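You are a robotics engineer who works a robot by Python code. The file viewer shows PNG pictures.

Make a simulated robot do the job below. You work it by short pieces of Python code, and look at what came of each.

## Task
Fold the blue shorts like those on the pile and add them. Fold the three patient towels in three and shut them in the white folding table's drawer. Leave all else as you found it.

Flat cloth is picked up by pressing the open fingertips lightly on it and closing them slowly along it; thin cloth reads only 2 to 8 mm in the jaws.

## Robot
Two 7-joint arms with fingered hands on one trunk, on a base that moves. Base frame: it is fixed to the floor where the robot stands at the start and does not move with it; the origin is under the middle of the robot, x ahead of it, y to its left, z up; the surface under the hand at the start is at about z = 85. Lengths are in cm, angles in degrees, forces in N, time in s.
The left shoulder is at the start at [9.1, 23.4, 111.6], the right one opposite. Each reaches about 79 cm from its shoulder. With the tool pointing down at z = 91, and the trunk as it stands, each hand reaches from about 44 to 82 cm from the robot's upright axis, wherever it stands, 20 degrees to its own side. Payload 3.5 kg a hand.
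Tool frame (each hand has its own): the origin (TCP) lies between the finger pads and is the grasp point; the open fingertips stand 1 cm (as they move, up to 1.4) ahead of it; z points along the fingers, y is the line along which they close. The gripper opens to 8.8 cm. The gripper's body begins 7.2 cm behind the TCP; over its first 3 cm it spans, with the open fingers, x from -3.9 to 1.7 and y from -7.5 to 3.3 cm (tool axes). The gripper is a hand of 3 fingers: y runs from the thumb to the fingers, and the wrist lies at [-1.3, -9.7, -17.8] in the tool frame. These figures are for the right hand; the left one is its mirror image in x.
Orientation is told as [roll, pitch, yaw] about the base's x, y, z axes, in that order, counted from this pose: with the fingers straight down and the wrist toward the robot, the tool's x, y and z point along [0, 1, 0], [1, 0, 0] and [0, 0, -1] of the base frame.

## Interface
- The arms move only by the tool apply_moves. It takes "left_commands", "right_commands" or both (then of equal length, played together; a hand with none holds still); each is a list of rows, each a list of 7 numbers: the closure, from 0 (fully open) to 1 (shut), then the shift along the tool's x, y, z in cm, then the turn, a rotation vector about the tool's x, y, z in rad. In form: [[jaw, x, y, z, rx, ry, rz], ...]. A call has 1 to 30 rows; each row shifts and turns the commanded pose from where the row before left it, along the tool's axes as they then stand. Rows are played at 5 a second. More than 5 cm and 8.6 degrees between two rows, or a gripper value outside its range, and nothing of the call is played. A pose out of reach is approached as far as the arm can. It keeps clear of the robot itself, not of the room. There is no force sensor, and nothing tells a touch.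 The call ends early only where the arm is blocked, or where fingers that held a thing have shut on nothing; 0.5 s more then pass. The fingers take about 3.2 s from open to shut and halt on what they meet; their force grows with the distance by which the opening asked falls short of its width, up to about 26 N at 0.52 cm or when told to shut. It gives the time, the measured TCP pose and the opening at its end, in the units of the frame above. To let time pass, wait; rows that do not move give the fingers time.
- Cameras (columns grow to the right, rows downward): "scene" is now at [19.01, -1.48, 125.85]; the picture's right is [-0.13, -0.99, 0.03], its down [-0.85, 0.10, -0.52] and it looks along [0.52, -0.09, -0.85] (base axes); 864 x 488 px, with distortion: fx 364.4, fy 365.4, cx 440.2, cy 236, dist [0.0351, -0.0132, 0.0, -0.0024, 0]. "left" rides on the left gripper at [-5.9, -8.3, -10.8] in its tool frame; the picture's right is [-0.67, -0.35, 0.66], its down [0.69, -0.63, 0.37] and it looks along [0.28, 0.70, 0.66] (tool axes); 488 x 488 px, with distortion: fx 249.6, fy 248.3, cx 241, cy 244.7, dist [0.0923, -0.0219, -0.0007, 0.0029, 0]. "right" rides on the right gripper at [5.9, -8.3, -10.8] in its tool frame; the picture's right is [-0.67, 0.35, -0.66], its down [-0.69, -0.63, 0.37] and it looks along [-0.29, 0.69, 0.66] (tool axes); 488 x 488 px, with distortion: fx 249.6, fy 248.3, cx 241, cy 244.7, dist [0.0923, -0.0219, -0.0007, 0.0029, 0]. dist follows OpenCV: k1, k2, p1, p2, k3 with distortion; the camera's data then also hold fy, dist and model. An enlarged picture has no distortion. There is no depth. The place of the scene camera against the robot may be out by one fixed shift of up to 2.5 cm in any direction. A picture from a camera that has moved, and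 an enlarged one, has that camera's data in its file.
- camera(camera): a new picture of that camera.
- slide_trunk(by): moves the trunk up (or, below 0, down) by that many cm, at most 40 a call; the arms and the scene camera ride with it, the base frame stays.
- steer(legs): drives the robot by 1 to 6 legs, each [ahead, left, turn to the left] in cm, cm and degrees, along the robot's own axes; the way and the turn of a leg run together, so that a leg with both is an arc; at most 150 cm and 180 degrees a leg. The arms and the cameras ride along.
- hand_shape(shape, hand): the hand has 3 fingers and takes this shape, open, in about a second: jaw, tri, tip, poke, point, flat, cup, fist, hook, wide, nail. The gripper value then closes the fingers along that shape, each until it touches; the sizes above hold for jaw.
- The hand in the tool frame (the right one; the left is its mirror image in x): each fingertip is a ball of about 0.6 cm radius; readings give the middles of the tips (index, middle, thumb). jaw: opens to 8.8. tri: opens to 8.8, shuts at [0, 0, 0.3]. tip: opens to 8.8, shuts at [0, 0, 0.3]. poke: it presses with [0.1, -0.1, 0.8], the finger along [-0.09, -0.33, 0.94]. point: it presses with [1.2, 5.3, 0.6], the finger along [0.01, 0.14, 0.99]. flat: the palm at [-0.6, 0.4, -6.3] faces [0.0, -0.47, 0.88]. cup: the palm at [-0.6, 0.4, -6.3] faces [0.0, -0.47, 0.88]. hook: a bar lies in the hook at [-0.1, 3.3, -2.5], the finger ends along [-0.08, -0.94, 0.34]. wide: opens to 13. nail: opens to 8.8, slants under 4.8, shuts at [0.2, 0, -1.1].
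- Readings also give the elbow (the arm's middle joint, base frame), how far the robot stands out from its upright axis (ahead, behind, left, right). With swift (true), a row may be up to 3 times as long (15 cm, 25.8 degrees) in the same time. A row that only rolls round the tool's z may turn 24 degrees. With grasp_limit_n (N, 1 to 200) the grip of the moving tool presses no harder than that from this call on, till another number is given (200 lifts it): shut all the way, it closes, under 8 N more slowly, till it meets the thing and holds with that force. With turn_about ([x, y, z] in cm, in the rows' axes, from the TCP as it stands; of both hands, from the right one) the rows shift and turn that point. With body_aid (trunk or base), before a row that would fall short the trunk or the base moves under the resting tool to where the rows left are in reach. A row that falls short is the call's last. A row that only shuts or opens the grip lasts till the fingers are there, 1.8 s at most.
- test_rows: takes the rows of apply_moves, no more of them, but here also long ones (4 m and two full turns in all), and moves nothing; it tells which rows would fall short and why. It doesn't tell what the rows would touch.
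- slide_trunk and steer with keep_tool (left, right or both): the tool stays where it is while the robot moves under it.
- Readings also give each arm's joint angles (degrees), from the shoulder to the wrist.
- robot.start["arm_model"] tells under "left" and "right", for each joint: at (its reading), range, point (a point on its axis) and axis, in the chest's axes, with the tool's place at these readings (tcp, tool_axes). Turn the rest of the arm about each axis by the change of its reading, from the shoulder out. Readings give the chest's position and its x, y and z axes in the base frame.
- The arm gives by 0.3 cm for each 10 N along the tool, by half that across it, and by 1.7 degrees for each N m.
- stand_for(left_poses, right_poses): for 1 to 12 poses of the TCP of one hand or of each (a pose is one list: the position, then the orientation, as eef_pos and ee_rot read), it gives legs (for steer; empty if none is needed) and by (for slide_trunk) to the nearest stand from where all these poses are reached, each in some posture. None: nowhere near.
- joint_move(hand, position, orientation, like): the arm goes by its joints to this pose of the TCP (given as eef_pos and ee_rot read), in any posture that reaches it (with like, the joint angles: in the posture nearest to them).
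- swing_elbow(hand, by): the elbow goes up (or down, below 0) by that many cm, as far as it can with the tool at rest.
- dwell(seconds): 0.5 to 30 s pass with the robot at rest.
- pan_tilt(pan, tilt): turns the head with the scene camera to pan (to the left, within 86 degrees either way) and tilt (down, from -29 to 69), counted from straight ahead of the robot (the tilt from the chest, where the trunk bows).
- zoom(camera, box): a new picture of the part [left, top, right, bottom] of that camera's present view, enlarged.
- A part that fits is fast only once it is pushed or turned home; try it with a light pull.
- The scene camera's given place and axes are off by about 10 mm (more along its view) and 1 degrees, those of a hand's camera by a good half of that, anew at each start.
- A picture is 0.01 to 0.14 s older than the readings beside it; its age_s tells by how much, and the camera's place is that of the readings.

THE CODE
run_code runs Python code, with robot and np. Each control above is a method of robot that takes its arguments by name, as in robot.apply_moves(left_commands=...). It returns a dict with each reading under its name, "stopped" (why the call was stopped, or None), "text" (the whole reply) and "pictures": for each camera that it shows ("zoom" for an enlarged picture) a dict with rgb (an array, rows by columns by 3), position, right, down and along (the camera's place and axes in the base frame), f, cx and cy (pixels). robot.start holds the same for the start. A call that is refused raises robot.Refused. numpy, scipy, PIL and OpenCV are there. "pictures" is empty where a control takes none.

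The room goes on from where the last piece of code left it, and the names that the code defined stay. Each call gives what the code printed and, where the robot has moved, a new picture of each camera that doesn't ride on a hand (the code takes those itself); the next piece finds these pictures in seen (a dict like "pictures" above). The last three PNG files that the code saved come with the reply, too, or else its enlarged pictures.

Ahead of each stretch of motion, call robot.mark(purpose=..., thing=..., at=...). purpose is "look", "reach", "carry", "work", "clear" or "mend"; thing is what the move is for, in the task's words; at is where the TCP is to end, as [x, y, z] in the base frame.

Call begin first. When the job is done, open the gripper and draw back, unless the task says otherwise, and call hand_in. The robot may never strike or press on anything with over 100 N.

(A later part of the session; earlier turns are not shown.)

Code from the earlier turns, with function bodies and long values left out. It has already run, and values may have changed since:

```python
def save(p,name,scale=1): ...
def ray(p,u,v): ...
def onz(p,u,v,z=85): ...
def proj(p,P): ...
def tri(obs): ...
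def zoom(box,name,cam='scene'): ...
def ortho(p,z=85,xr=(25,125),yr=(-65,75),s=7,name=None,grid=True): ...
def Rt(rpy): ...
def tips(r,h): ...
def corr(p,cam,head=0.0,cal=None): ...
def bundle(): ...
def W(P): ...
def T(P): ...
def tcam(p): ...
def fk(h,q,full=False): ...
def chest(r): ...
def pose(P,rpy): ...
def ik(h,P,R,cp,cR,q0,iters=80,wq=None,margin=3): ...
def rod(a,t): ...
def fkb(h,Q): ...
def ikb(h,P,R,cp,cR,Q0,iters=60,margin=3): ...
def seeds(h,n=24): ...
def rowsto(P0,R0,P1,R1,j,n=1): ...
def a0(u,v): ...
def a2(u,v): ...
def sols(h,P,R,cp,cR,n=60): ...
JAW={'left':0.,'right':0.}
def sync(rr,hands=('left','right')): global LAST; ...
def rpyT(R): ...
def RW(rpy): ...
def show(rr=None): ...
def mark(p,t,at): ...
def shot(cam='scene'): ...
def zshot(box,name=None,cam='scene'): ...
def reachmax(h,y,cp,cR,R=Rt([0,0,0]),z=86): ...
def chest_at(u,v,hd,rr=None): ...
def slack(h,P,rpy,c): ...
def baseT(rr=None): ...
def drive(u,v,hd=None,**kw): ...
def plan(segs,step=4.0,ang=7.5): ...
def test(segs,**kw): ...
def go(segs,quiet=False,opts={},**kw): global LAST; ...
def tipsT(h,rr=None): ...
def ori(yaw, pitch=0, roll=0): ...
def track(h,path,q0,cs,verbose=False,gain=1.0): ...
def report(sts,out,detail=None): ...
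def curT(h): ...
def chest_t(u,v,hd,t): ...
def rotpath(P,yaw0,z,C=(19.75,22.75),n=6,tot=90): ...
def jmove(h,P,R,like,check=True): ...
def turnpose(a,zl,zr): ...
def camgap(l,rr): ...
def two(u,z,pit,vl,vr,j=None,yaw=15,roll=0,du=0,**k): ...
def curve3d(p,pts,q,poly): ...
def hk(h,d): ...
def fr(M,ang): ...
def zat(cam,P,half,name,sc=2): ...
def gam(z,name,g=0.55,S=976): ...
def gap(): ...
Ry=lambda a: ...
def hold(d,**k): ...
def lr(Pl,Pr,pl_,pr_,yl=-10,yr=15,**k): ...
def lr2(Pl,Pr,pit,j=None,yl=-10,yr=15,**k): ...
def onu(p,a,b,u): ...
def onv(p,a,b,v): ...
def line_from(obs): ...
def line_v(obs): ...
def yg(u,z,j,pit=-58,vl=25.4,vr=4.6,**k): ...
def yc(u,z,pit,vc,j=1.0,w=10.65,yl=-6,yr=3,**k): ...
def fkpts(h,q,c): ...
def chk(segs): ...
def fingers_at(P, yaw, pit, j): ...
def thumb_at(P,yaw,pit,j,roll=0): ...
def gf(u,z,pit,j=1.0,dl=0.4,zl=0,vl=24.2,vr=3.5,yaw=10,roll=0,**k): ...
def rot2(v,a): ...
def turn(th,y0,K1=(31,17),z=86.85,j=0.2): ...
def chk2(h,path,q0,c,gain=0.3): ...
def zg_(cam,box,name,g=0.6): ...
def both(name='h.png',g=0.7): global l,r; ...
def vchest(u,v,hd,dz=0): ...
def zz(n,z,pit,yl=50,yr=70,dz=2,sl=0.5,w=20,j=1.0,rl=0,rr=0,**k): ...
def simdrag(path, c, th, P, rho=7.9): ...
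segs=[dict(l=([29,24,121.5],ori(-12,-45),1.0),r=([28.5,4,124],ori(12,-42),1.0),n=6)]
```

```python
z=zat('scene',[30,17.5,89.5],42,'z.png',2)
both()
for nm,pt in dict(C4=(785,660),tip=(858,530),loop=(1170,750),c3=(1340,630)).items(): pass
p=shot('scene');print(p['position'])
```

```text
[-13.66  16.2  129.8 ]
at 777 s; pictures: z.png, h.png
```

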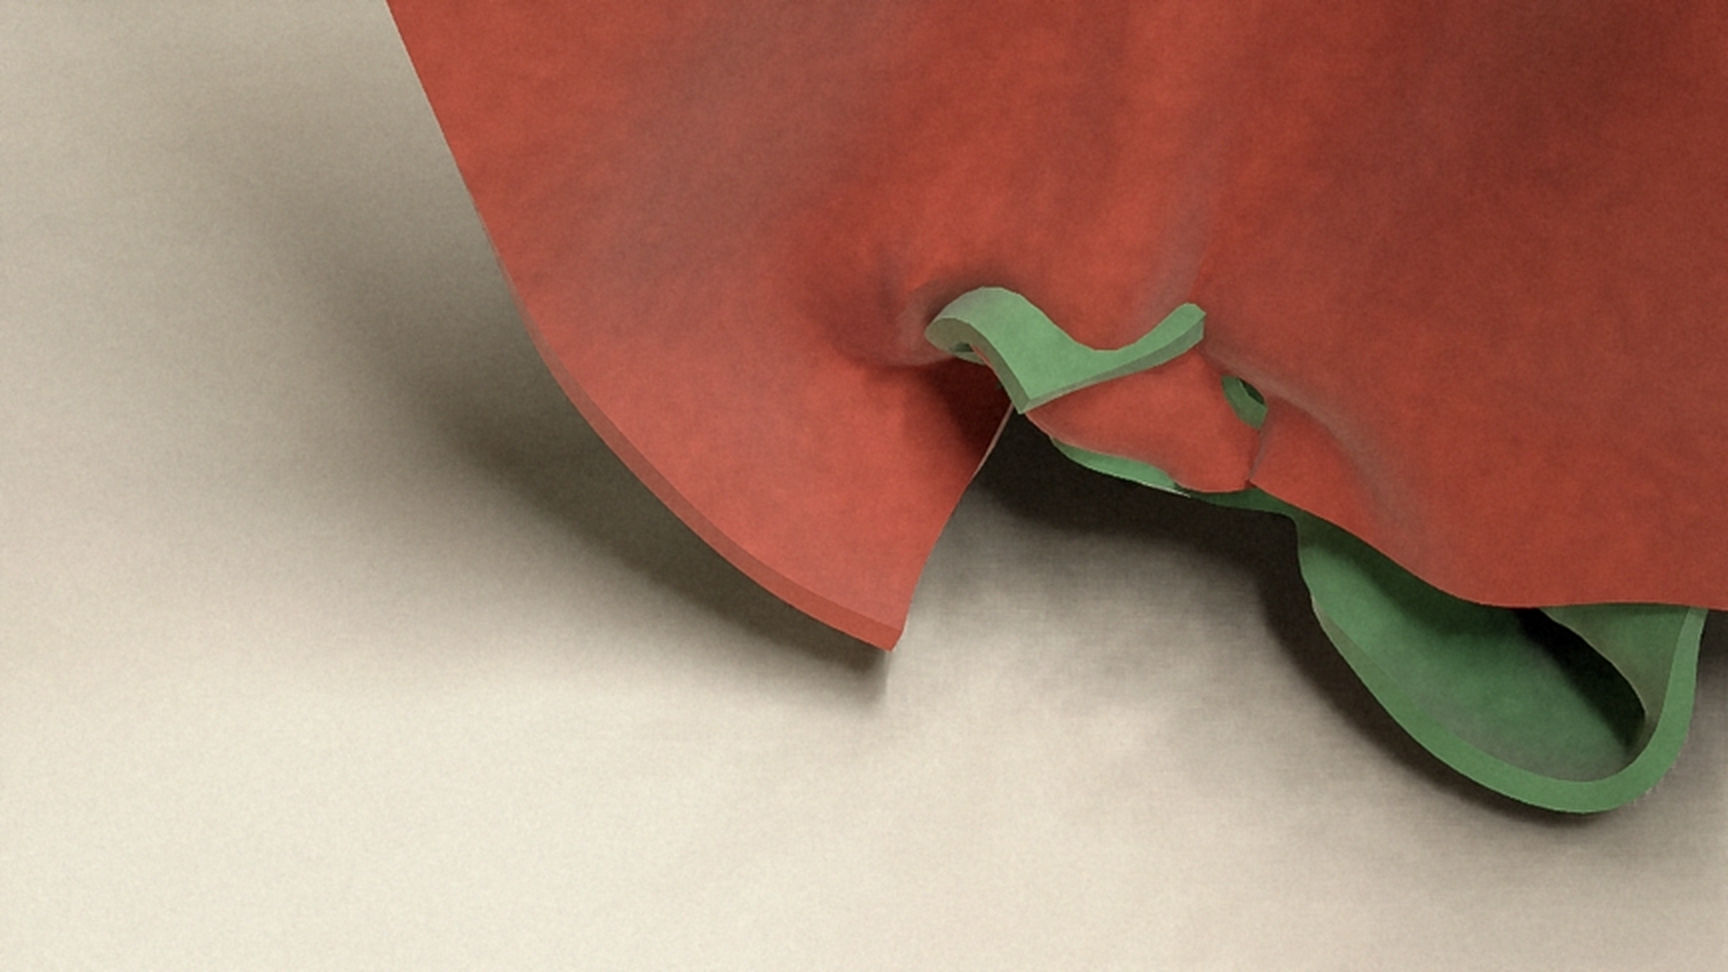

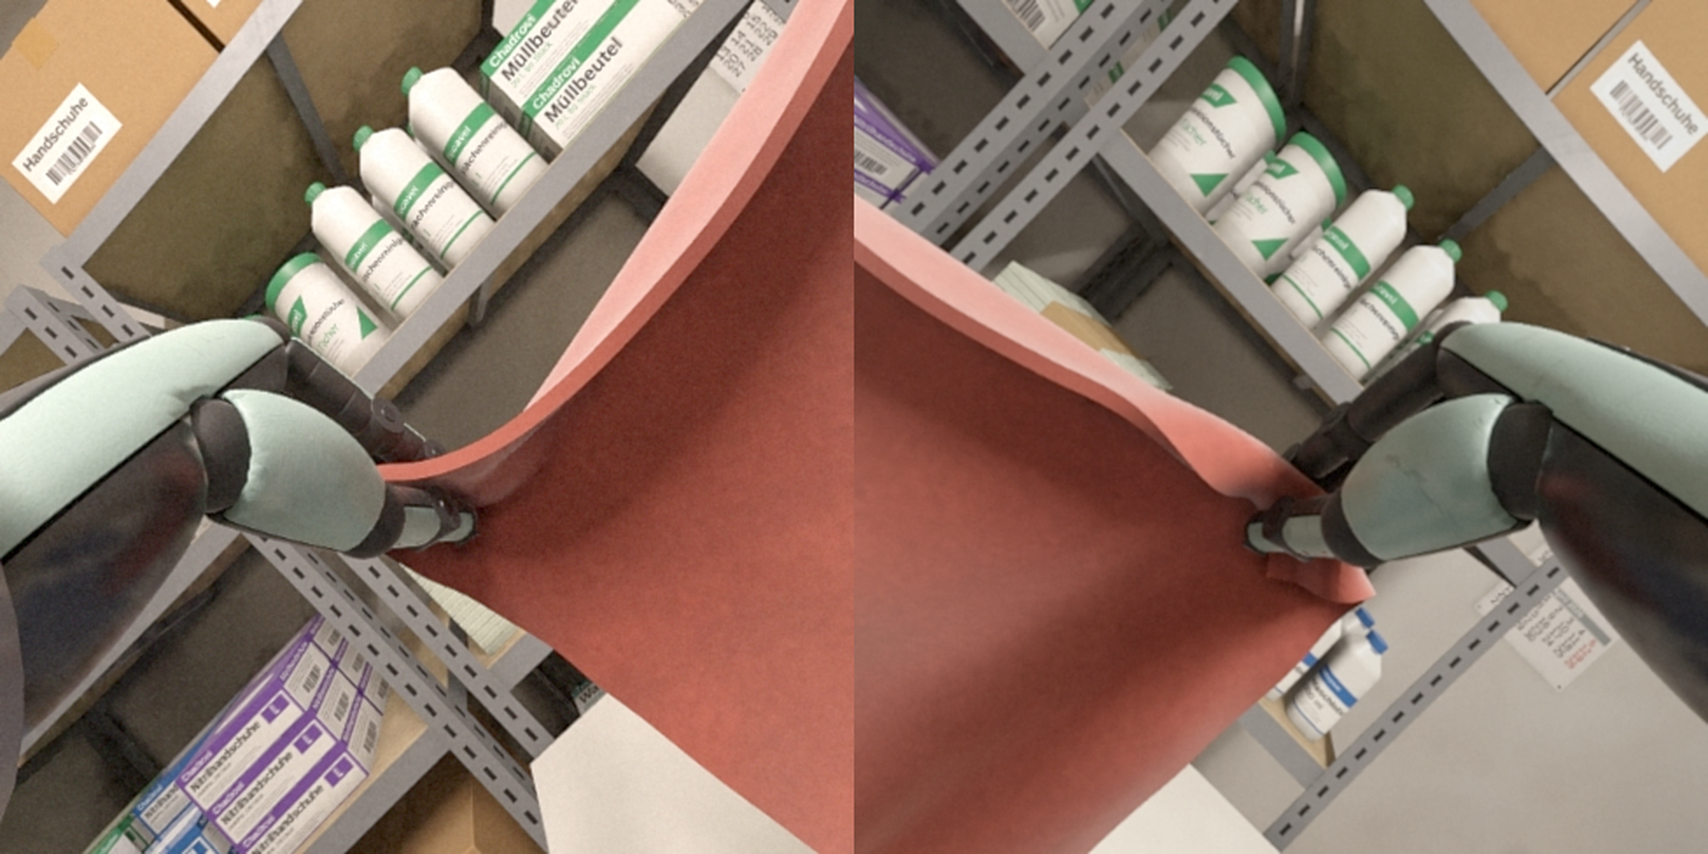

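```python
segs=[dict(l=([27.5,23.5,119.5],ori(-20,-45),1.0),r=([21,7,116],ori(5,-42),1.0),n=4),
      dict(l=([26,23,118],ori(-30,-45),1.0),r=([16,15,104],ori(-5,-42),1.0),n=5)]
print([(round(camgap(s['l'],s['r']),1),round(np.linalg.norm(np.array(s['l'][0])-s['r'][0]),1)) for s in segs]);chk(segs)
if test(segs):
    mark('carry','red patient towel',segs[-1]['r'][0]);go(segs,opts=dict(grasp_limit_n=14))
z=zat('scene',[30,15,95],110,'z.png',2)
```

```text
[(np.float64(12.4), np.float64(18.1)), (np.float64(15.7), np.float64(19.0))]
l [ 29.   24.  121.5] e0.0 m27 elb [  6.  56. 117.] wr [ 10.  29. 127.]
l [ 27.5  23.5 119.5] e0.0 m23 elb [  5.  58. 116.] wr [ 10.  31. 125.]
l [ 26  23 118] e0.0 m20 elb [  3.  60. 115.] wr [ 10.  34. 124.]
r [ 28.5   4.  124. ] e0.0 m45 elb [ -4. -23. 118.] wr [ 10.  -1. 131.]
r [ 21   7 116] e0.0 m22 elb [ -4. -23. 115.] wr [  2.   4. 123.]
r [ 16  15 104] e0.0 m18 elb [  1. -13. 106.] wr [ -3.  15. 111.]
9 rows: every row is in reach
t 779.0 stopped None
left T [ 26.05  22.96 117.97] [ -0.1  -45.2  -29.99] open 0.0 q [ 83  74 -42 124  57 -66  82] err [ 0.05 -0.04 -0.03] elb [  2.72  60.23 114.7 ]
right T [ 16.01  15.03 103.97] [  0.2  -41.9   -5.19] open 0.0 q [  87   25  -65  124   58 -144  139] err [ 0.01  0.03 -0.03] elb [  0.69 -12.51 105.6 ]
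base T [-32.7   19.05] -10.1 chest [18.83, 29.23, 110.5] 11.3 trunk [-18.5, 27.0] out [59.0, 24.0, 54.0, 32.0] head [2.1, 30.0]
at 779 s; pictures: scene, z.png
```

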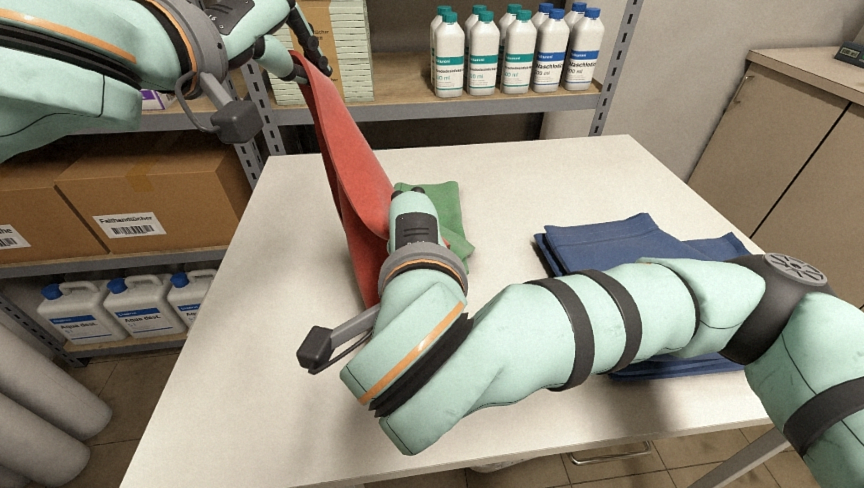

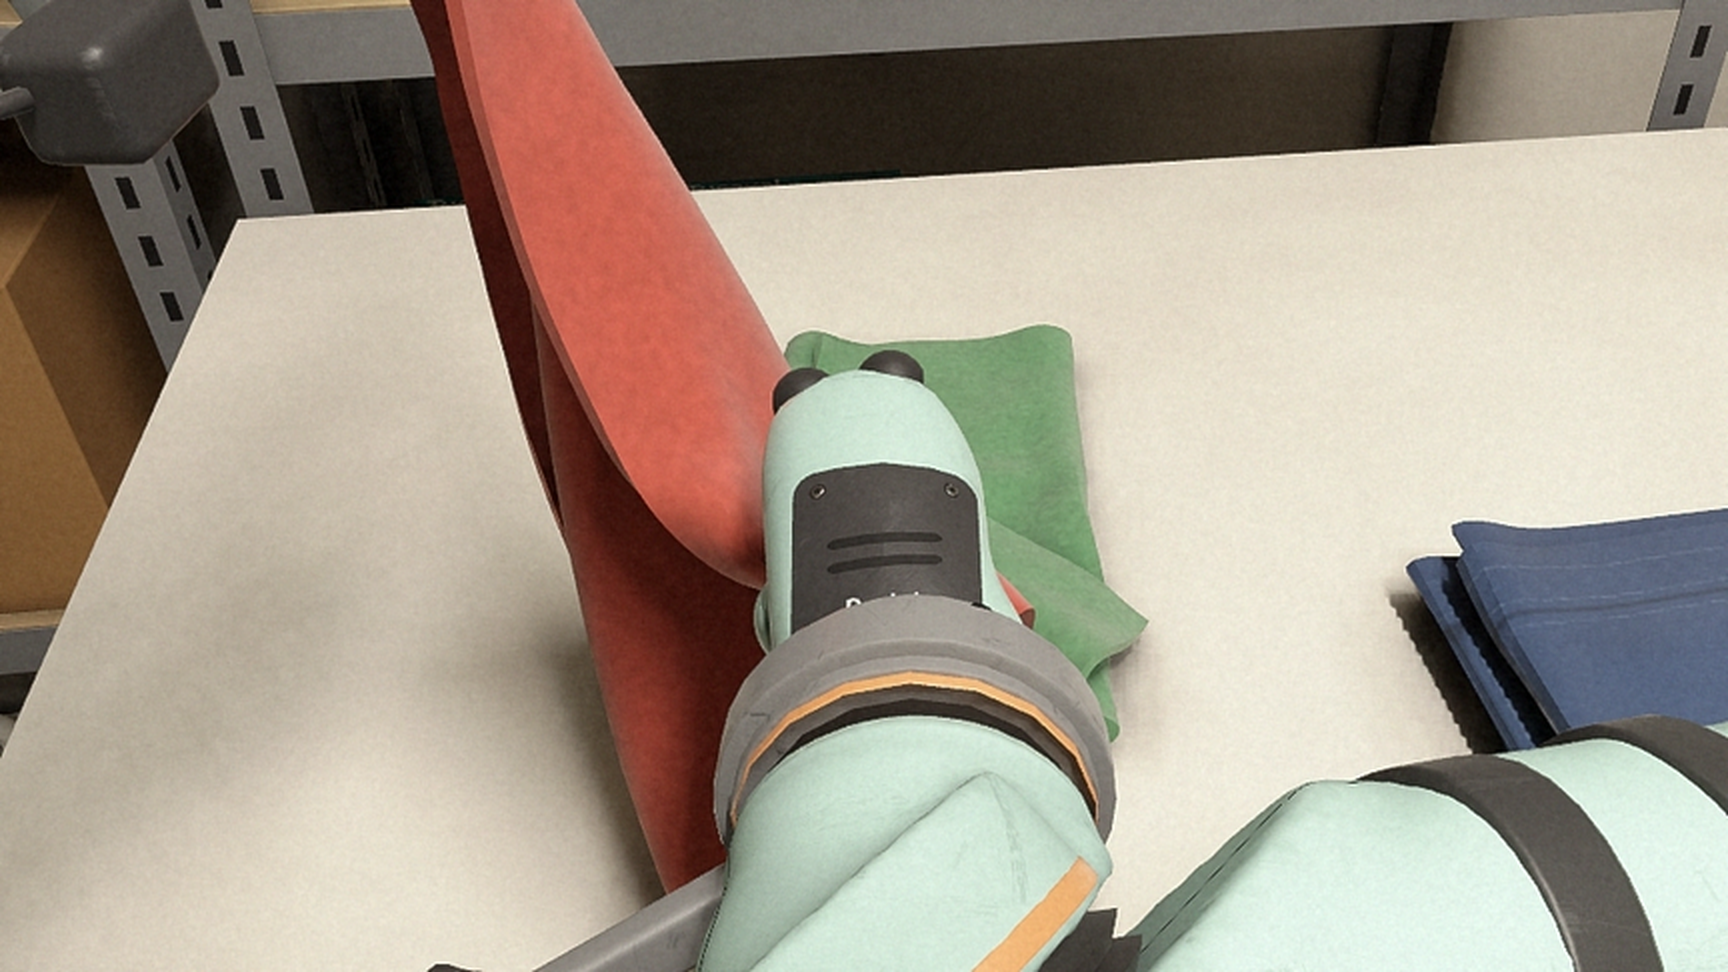

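```python
segs=[dict(r=([16,15,104],ori(-5,-42),0.75),n=3),
      dict(r=([14,11,105],ori(5,-40),0.55),n=3),
      dict(r=([20,-2,104],ori(20,-20),0.55),n=5)]
chk(segs)
if test(segs):
    mark('clear','red patient towel',segs[-1]['r'][0]);go(segs)
z=zat('scene',[30,15,92],90,'z.png',2);both()
```

```text
r [ 16.  15. 104.] e0.0 m19 elb [  1. -13. 106.] wr [ -3.  15. 111.]
r [ 16  15 104] e0.0 m19 elb [  1. -13. 105.] wr [ -3.  15. 111.]
r [ 14  11 105] e0.0 m7 elb [ -2. -20. 109.] wr [ -5.   8. 112.]
r [ 20  -2 104] e0.0 m8 elb [-12. -31. 115.] wr [  6.  -8. 117.]
11 rows: every row is in reach
t 786.9 stopped None
left T [ 25.99  22.99 118.  ] [ -0.1  -45.2  -29.99] open 0.0 q [ 83  75 -42 124  58 -66  82] err [-0.01 -0.01  0.  ] elb [  2.72  60.23 114.7 ]
right T [ 19.99  -2.11 104.01] [  0.   -19.8   20.21] open 3.84 q [ 87  72 -59 119  76 -61  66] err [-0.01 -0.11  0.01] elb [-11.91 -30.88 114.6 ]
base T [-32.7   19.05] -10.1 chest [18.83, 29.17, 110.4] 11.3 trunk [-18.5, 27.0] out [60.0, 24.0, 54.0, 52.0] head [2.1, 30.0]
at 789 s; pictures: scene, z.png, h.png
```

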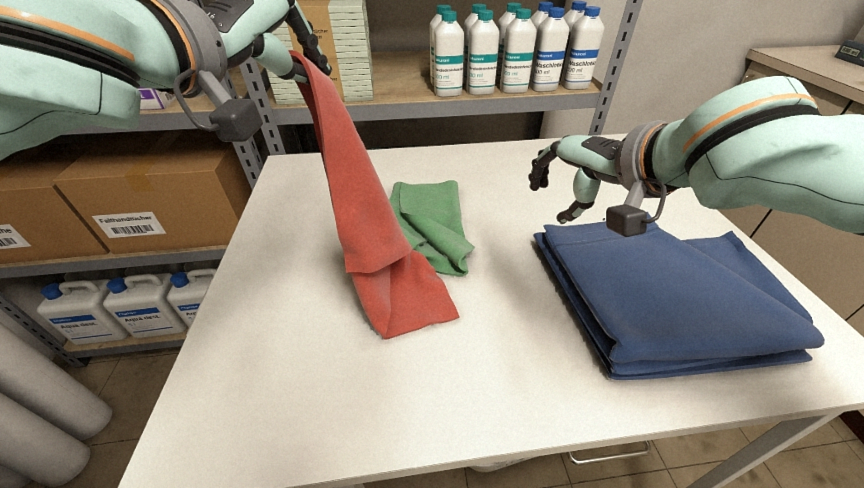

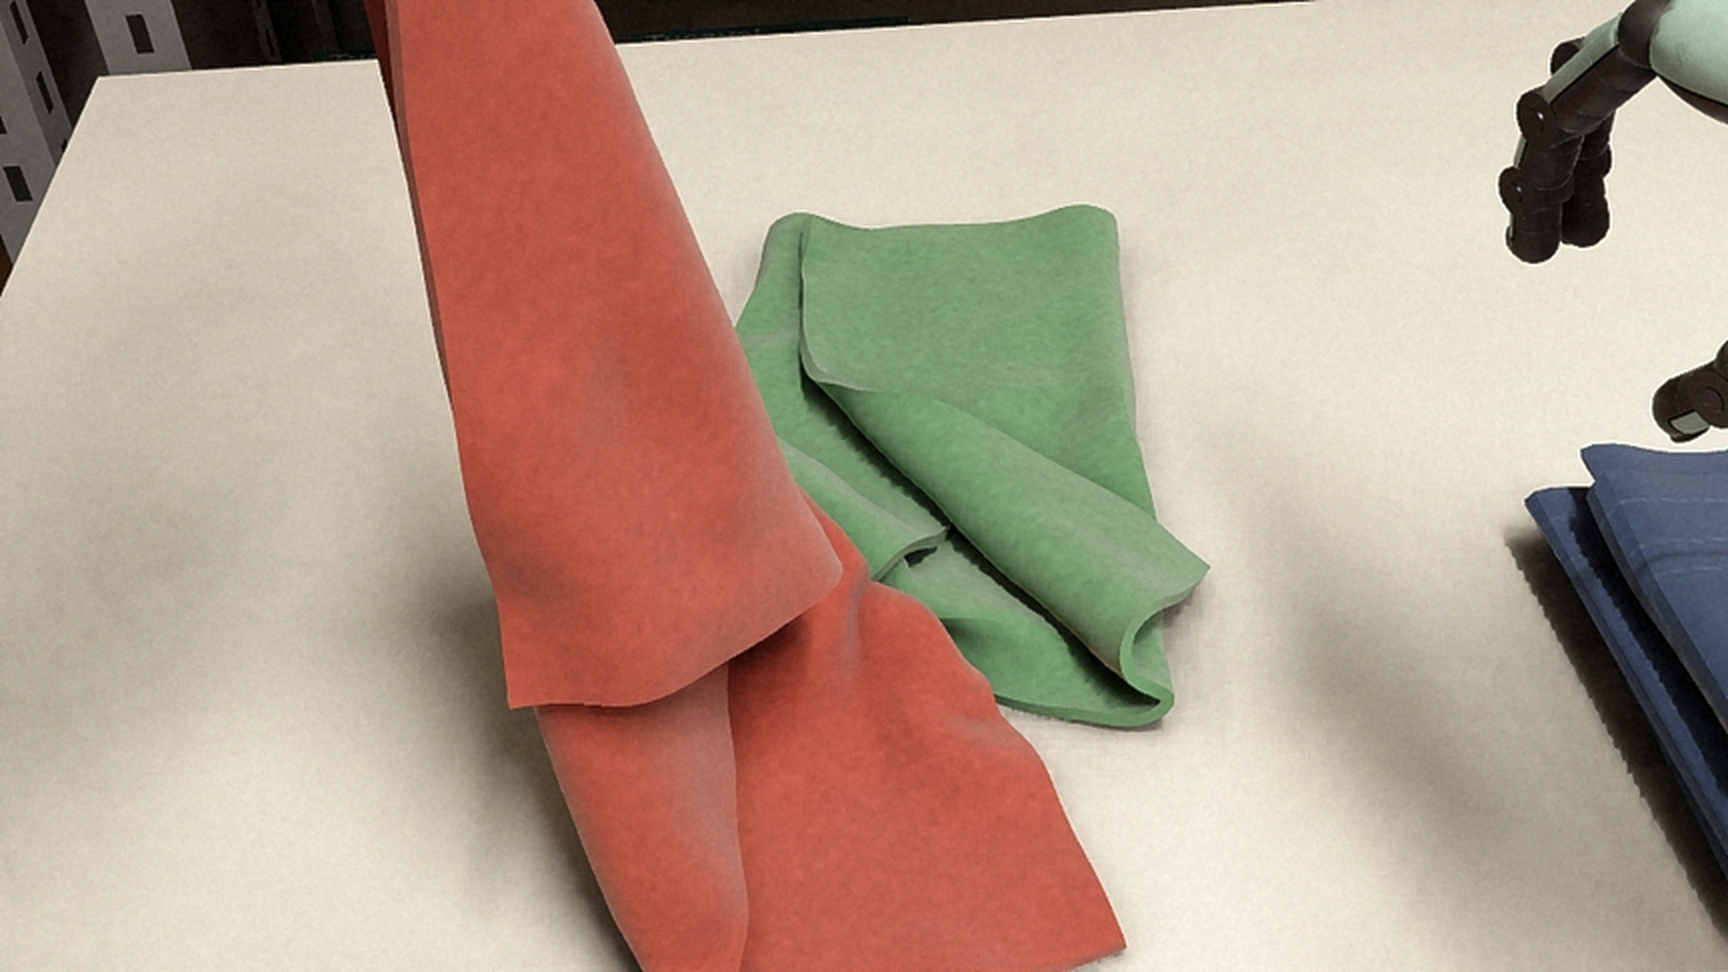

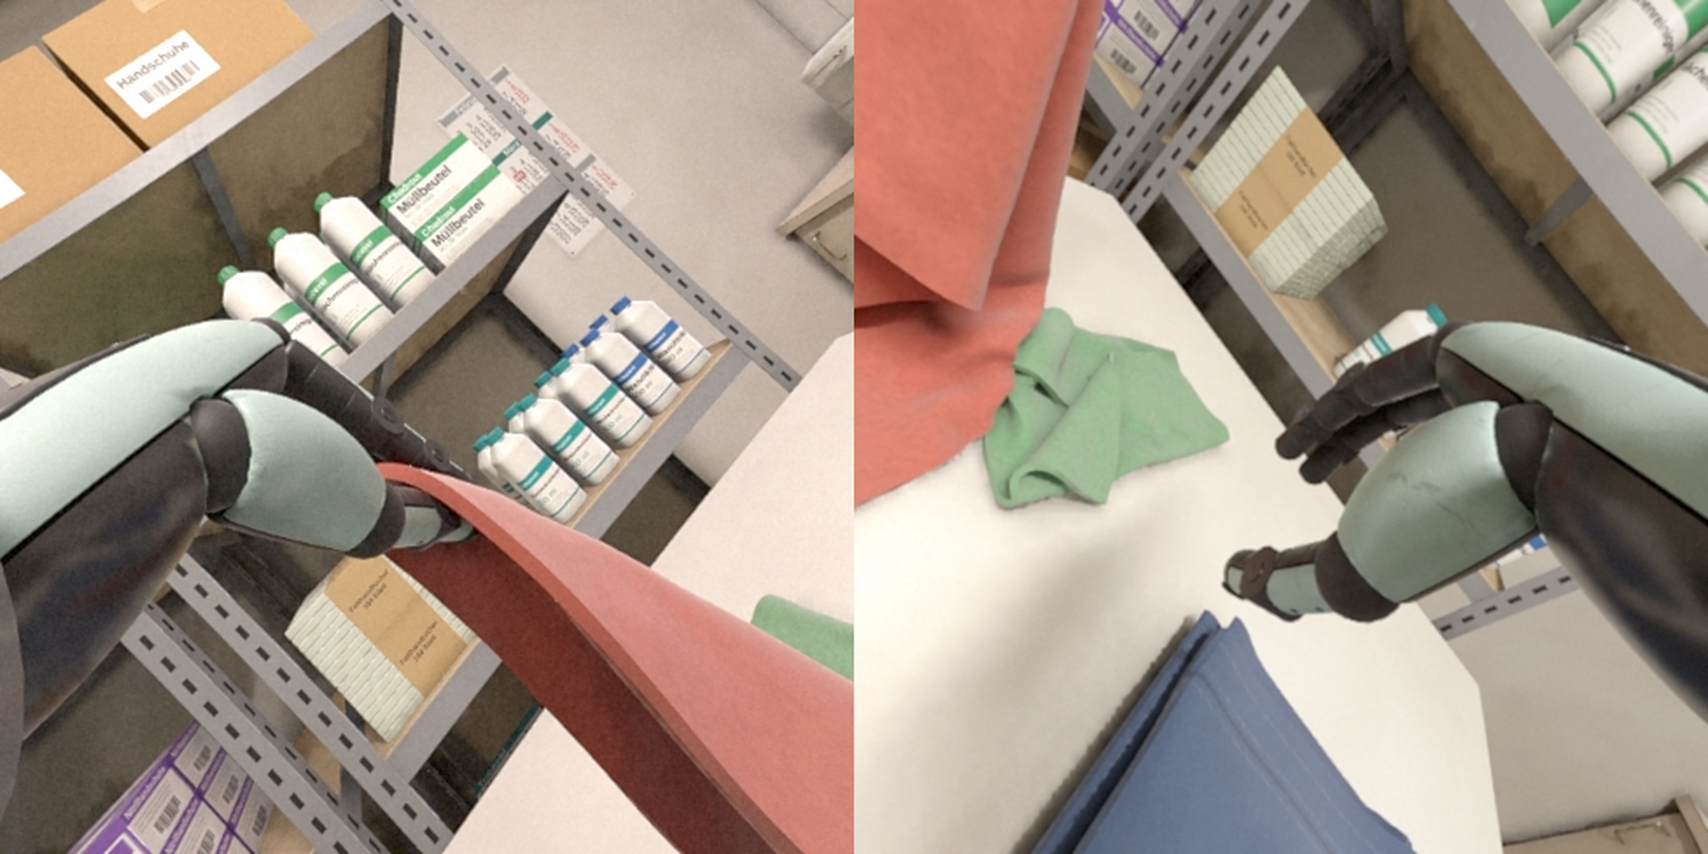

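```python
zr=zg_('right',[45,150,225,330],'zr.png',0.9)
z=zat('scene',[33,14,87],45,'z.png',2)
zs=zshot([330,160,520,350]);ortho(zs,86,(8,58),(-5,35),18,'o.png')
```

```text
at 794 s; pictures: zr.png, z.png, o.png
```

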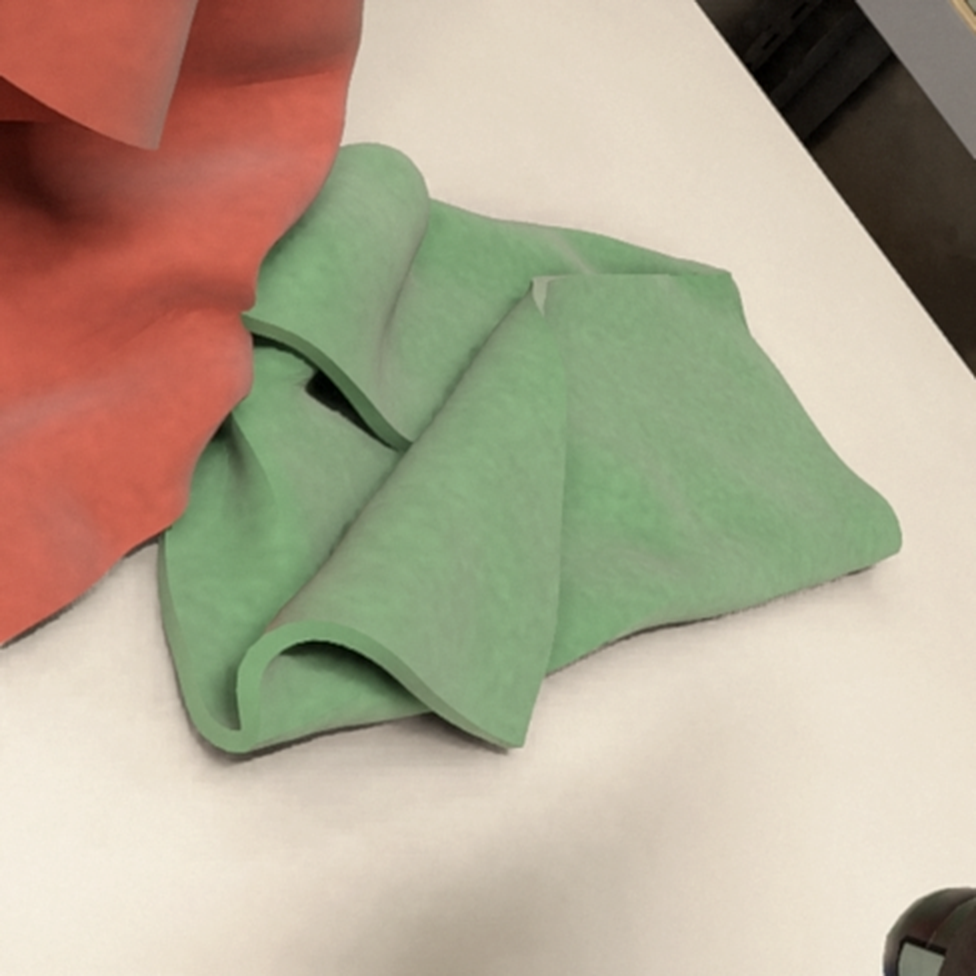

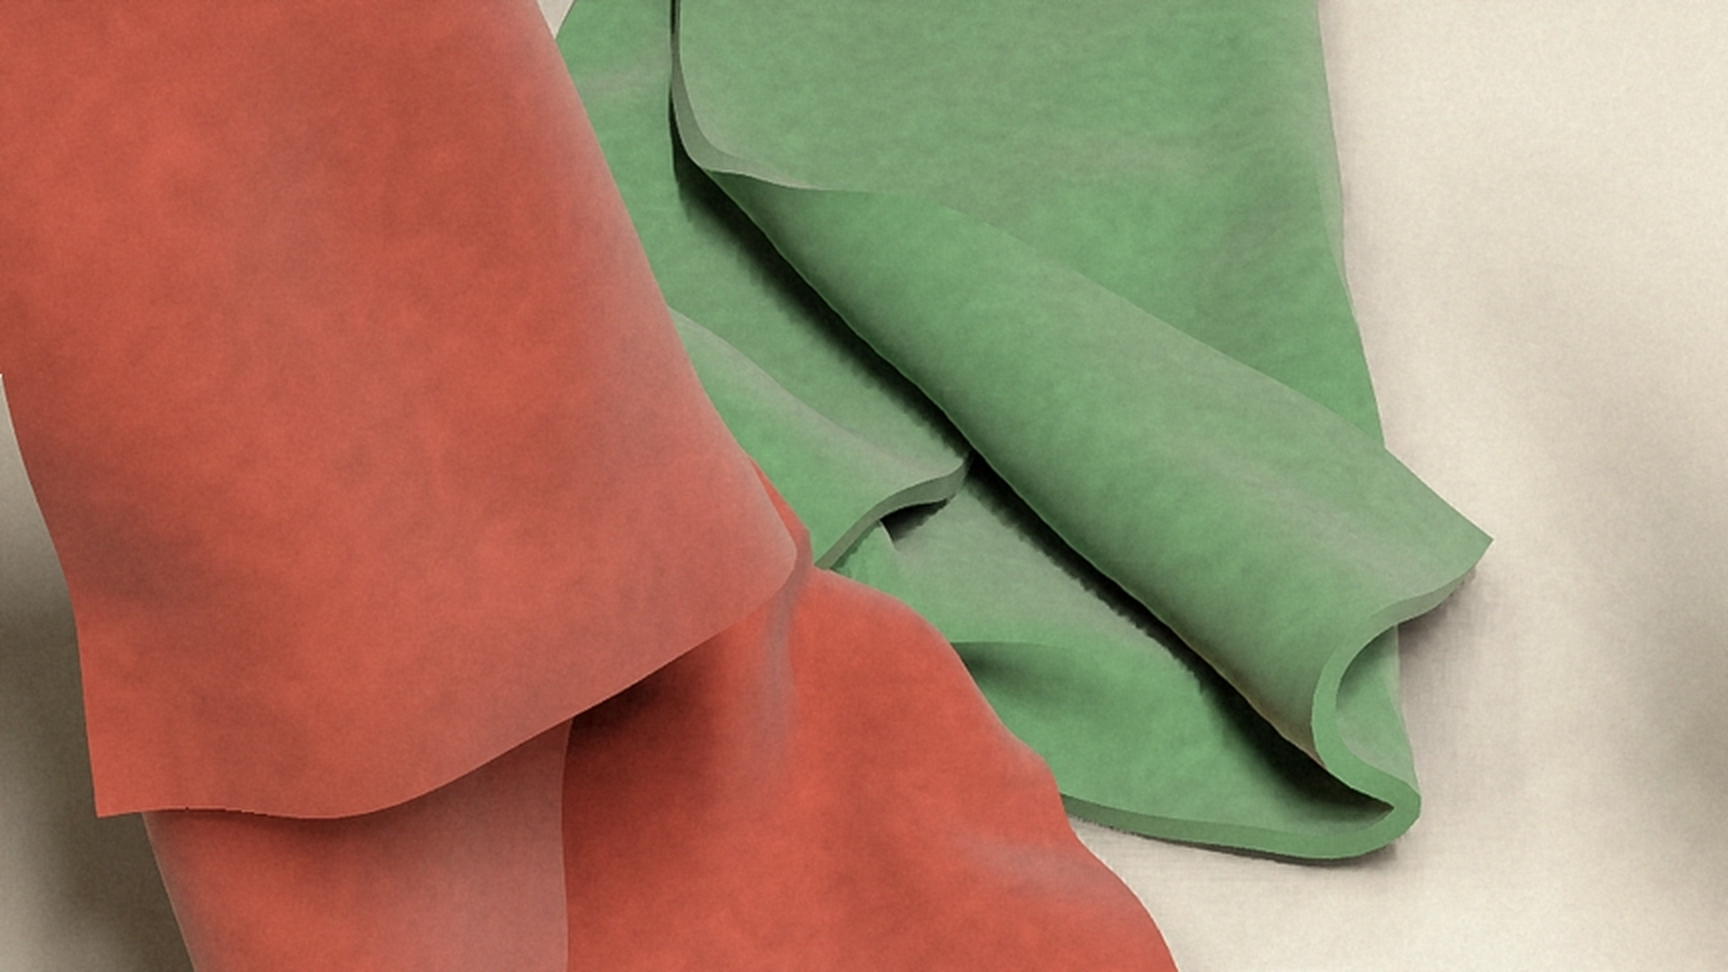

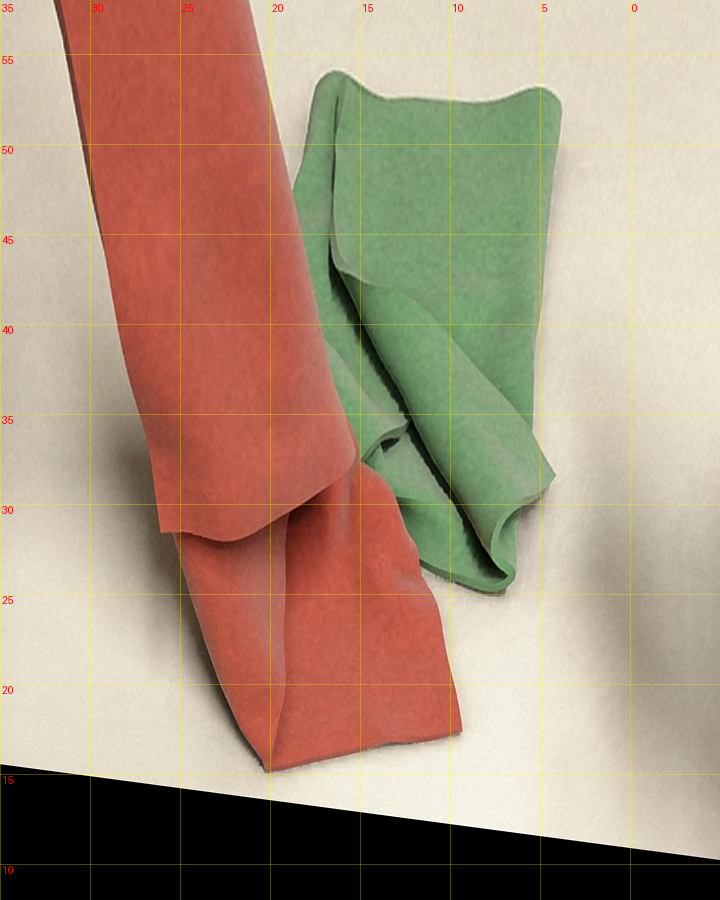

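```python
simdrag([(45.5,5),(40,3),(33,3.5),(26.5,4.5)],(39,11.5),-6,(48.5,10.5))
ta=thumb_at
segs=[dict(r=([38,2,98],ori(28,-28),0.6),n=5),
      dict(r=ta([48.5,10.5,89.5],28,-30,0.6),n=4),
      dict(r=ta([48.5,10.5,86.6],28,-30,0.6),n=3),
      dict(r=ta([45.5,5,86.6],28,-30,0.6),n=4),
      dict(r=ta([40,3,86.6],26,-28,0.6),n=4)]
chk(segs);test(segs)
```

```text
[45.5  5. ] axis -28 centre [37.   9.4] K [31.5 18.3] corners [[52, 9], [46, -3], [22, 10], [28, 22]] pile gap 12.3
[40.  3.] axis -45 centre [33.2  9.7] K [30.6 19.8] corners [[48, 5], [38, -5], [19, 14], [29, 24]] pile gap 4.3
[33.   3.5] axis -64 centre [28.8 12.1] K [29.6 22.5] corners [[41, 3], [28, -3], [17, 21], [29, 27]] pile gap 2.5
[26.5  4.5] axis -85 centre [25.7 14. ] K [30.2 23.4] corners [[34, 1], [20, 0], [18, 27], [31, 28]] pile gap 2.5
r [ 20.  -2. 104.] e0.0 m25 elb [-12. -31. 114.] wr [  6.  -8. 117.]
r [38  2 98] e0.0 m30 elb [ -2. -20. 108.] wr [ 24.  -7. 109.]
r [50.3 11.4 90.9] e5.9 m3 elb [  1.  -0. 106.] wr [ 29.   3. 100.]
r [50.3 11.4 88. ] e6.7 m1 elb [  1.   0. 105.] wr [28.  4. 97.]
r [47.3  5.9 88. ] e5.8 m4 elb [  1.  -3. 105.] wr [29. -2. 97.]
r [41.8  3.9 87.9] e52.4 m1 elb [ -2.   6. 122.] wr [ 25.  15. 128.]
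21 rows: right hand would fall short: row 8, 9, 10, 13 (row 8: the arm is stretched; short by 0.6 cm and 0.0 degrees; another posture of the arm reaches the last pose; with body_aid the robot looks for a place from which the rows are in reach)
at 798 s; pictures: scene
```

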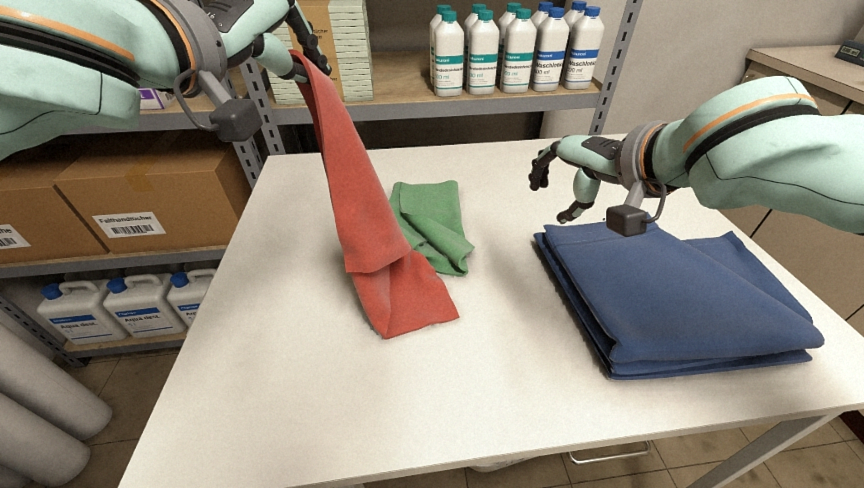

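```python
for P0,pit,yw in(([47,10],-42,20),([47,10],-50,20),([46,9.5],-45,15)):
    segs=[dict(r=([36,2,97],ori(yw,pit+6),0.6),n=5),
      dict(r=ta(P0+[89.5],yw,pit,0.6),n=4),
      dict(r=ta(P0+[86.6],yw,pit,0.6),n=3)]
    print(P0,pit);test(segs)
    P,R,j=segs[-1]['r'];print('cam',np.round(P+R@[5.9,-8.3,-10.8],1),'wrist',np.round(P+R@[-1.3,-9.7,-17.8],1))
```

```text
[47, 10] -42
13 rows: right hand would fall short: row 10, 12 (row 10: the arm is stretched; short by 2.7 cm and 1.0 degrees; the last pose is in reach with the trunk moved by -15.0 cm; with body_aid the robot looks for a place from which the rows are in reach)
cam [34.  11.5 90.8] wrist [31.   2.8 95.1]
[47, 10] -50
12 rows: right hand would fall short: row 9, 11 (row 9: the arm is stretched; short by 2.1 cm and 1.0 degrees; the last pose is in reach with the trunk moved by -10.0 cm; with body_aid the robot looks for a place from which the rows are in reach)
cam [33.5 11.4 89.2] wrist [30.1  2.5 92.6]
[46, 9.5] -45
12 rows: right hand would fall short: row 9, 11 (row 9: the arm is stretched; short by 0.7 cm and 0.0 degrees; the last pose is in reach with the trunk moved by -10.0 cm; with body_aid the robot looks for a place from which the rows are in reach)
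cam [32.9 12.1 90.2] wrist [29.1  3.6 94.2]
at 802 s; pictures: scene
```

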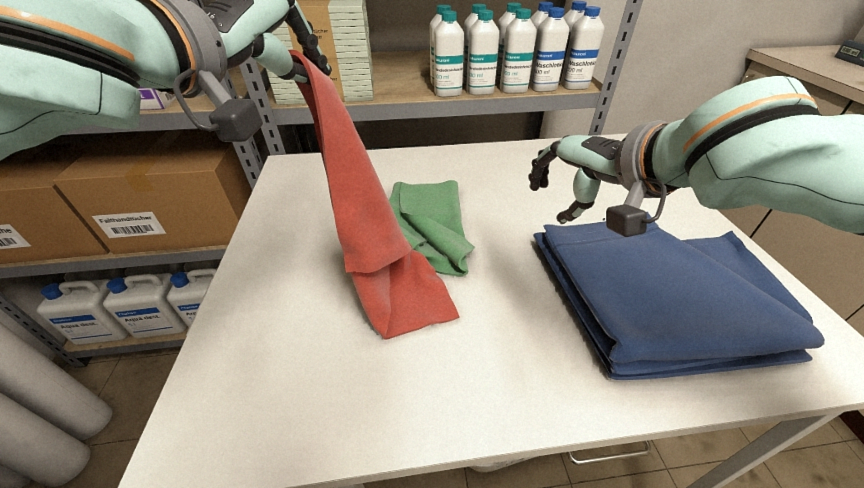

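```python
mark('reach','green patient towel',[50,11,88])
rr=drive(-28,16.5,0,keep_tool='left');JAW['left']=1.0;show()
segs=[dict(r=([39,4,98],ori(28,-28),0.6),n=4),
      dict(r=ta([48.5,10.5,89.5],28,-30,0.6),n=4),
      dict(r=ta([48.5,10.5,86.6],28,-30,0.6),n=3),
      dict(r=ta([45.5,5,86.6],28,-30,0.6),n=4),
      dict(r=ta([40,3.3,86.6],26,-28,0.6),n=4)]
chk(segs)
if test(segs):
    mark('work','green patient towel',segs[-1]['r'][0]);go(segs)
z=zat('scene',[33,12,87],80,'z.png',2)
```

```text
t 804.4 stopped None
left T [ 25.91  23.11 118.03] [  0.1  -44.7  -30.09] open 0.0 q [ 88  67 -44 126  59 -67  82] err [0. 0. 0.] elb [  2.82  60.25 114.8 ]
right T [ 27.58   5.16 103.99] [  0.   -19.8   30.41] open 3.84 q [ 87  72 -59 119  76 -61  66] err [0. 0. 0.] elb [  1.36 -28.82 114.6 ]
base T [-28.57  16.27] 0.2 chest [22.71, 25.91, 110.54] 11.2 trunk [-18.5, 27.0] out [60.0, 26.0, 51.0, 52.0] head [2.1, 30.0]
r [ 27.6   5.2 104. ] e0.0 m25 elb [  1. -29. 114.] wr [ 15.  -4. 117.]
r [39  4 98] e0.0 m29 elb [  4. -25. 108.] wr [ 25.  -5. 109.]
r [50.3 11.4 90.9] e0.0 m43 elb [ 10. -11. 106.] wr [ 36.   2. 101.]
r [50.3 11.4 88. ] e0.0 m39 elb [ 10. -10. 105.] wr [36.  2. 99.]
r [47.3  5.9 88. ] e0.0 m47 elb [  8. -17. 103.] wr [33. -3. 99.]
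r [41.8  4.2 87.9] e0.0 m62 elb [  5. -22. 101.] wr [27. -4. 99.]
19 rows: every row is in reach
t 808.9 stopped None
left T [ 25.94  23.09 118.  ] [  0.1  -44.7  -30.09] open 0.0 q [ 88  67 -44 126  59 -67  82] err [ 0.02 -0.01 -0.03] elb [  2.82  60.25 114.8 ]
right T [41.85  4.17 87.97] [ -0.1  -28.2   25.81] open 3.6 q [ 66  47 -54  83  44 -35  49] err [ 0.01 -0.02  0.06] elb [  4.54 -22.42 100.6 ]
base T [-28.58  16.28] 0.2 chest [22.73, 25.9, 110.53] 11.2 trunk [-18.5, 27.0] out [74.0, 26.0, 51.0, 46.0] head [2.1, 30.0]
at 809 s; pictures: scene, z.png
```

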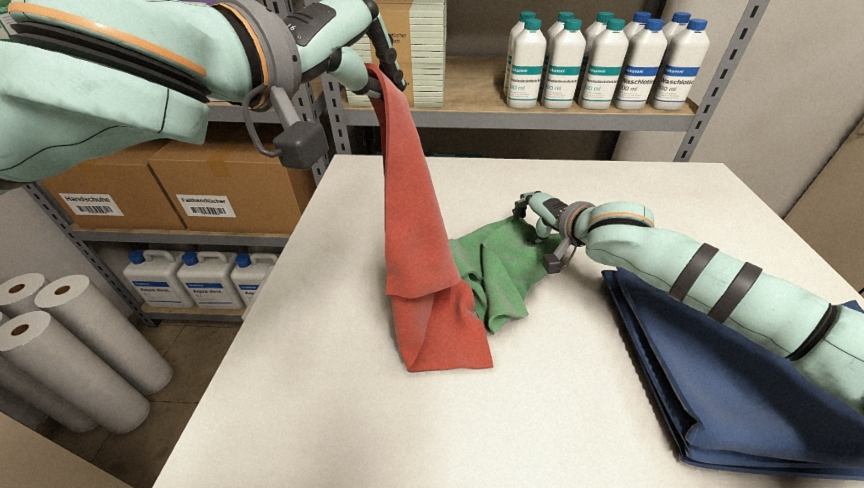

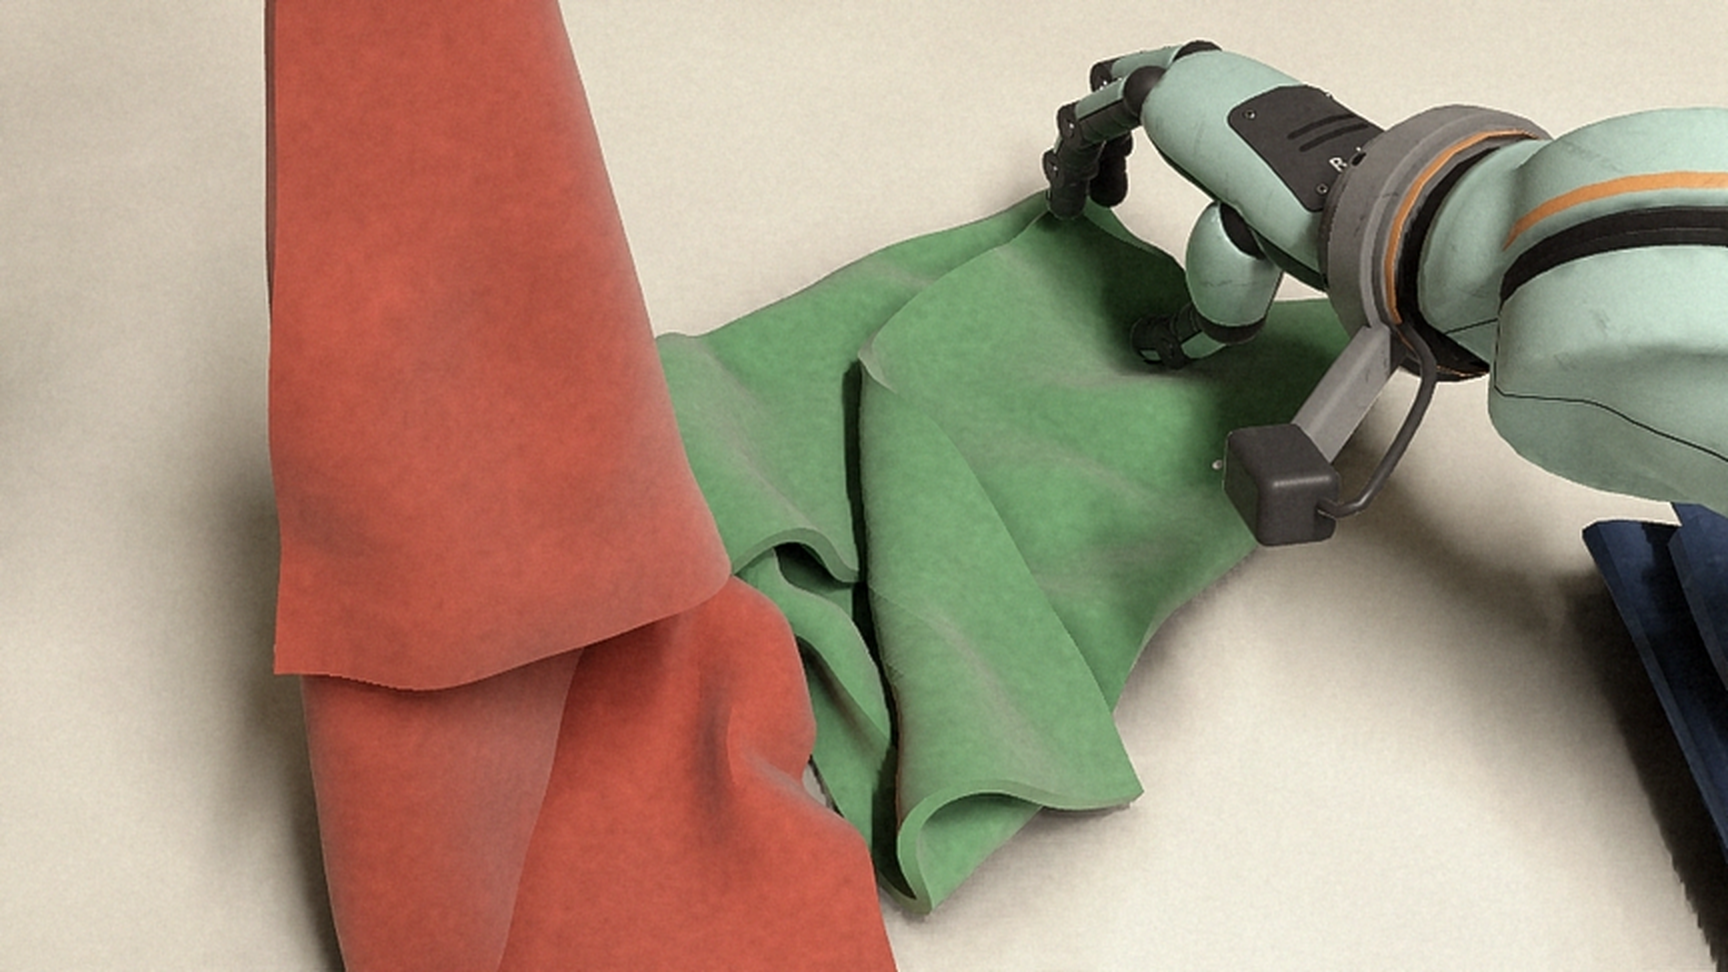

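```python
segs=[dict(l=([21,34,115],ori(-30,-42),1.0),n=4),
      dict(l=([16,45,109],ori(-32,-40),1.0),r=ta([35,3.3,86.6],22,-26,0.6),n=6)]
chk(segs)
if test(segs):
    mark('work','green patient towel',segs[-1]['r'][0]);go(segs)
z=zat('scene',[28,18,87],95,'z.png',2)
```

```text
l [ 25.9  23.1 118. ] e0.0 m19 elb [  3.  60. 115.] wr [ 10.  34. 124.]
l [ 21  34 115] e0.0 m7 elb [-11.  68. 117.] wr [  5.  45. 122.]
l [ 16  45 109] e0.0 m4 elb [-25.  68. 122.] wr [  1.  56. 116.]
r [41.8  4.2 87.9] e0.0 m62 elb [  5. -22. 101.] wr [27. -4. 99.]
r [36.9  4.1 87.8] e0.0 m47 elb [  2. -24.  99.] wr [ 22.  -3. 100.]
10 rows: every row is in reach
t 815.2 stopped None
left T [ 15.95  45.1  108.98] [ -0.2  -40.2  -31.79] open 0.0 q [ 89 128 -80 139   9   2  96] err [-0.05  0.1  -0.02] elb [-25.36  67.68 122.  ]
right T [37.01  4.13 87.92] [ -0.1  -26.1   22.21] open 3.6 q [ 60  50 -50  97  38 -49  62] err [0.07 0.05 0.08] elb [  2.43 -24.42  99.1 ]
base T [-28.59  16.28] 0.2 chest [22.62, 26.02, 110.57] 11.1 trunk [-18.5, 27.0] out [69.0, 26.0, 59.0, 48.0] head [2.1, 30.0]
at 816 s; pictures: scene, z.png
```

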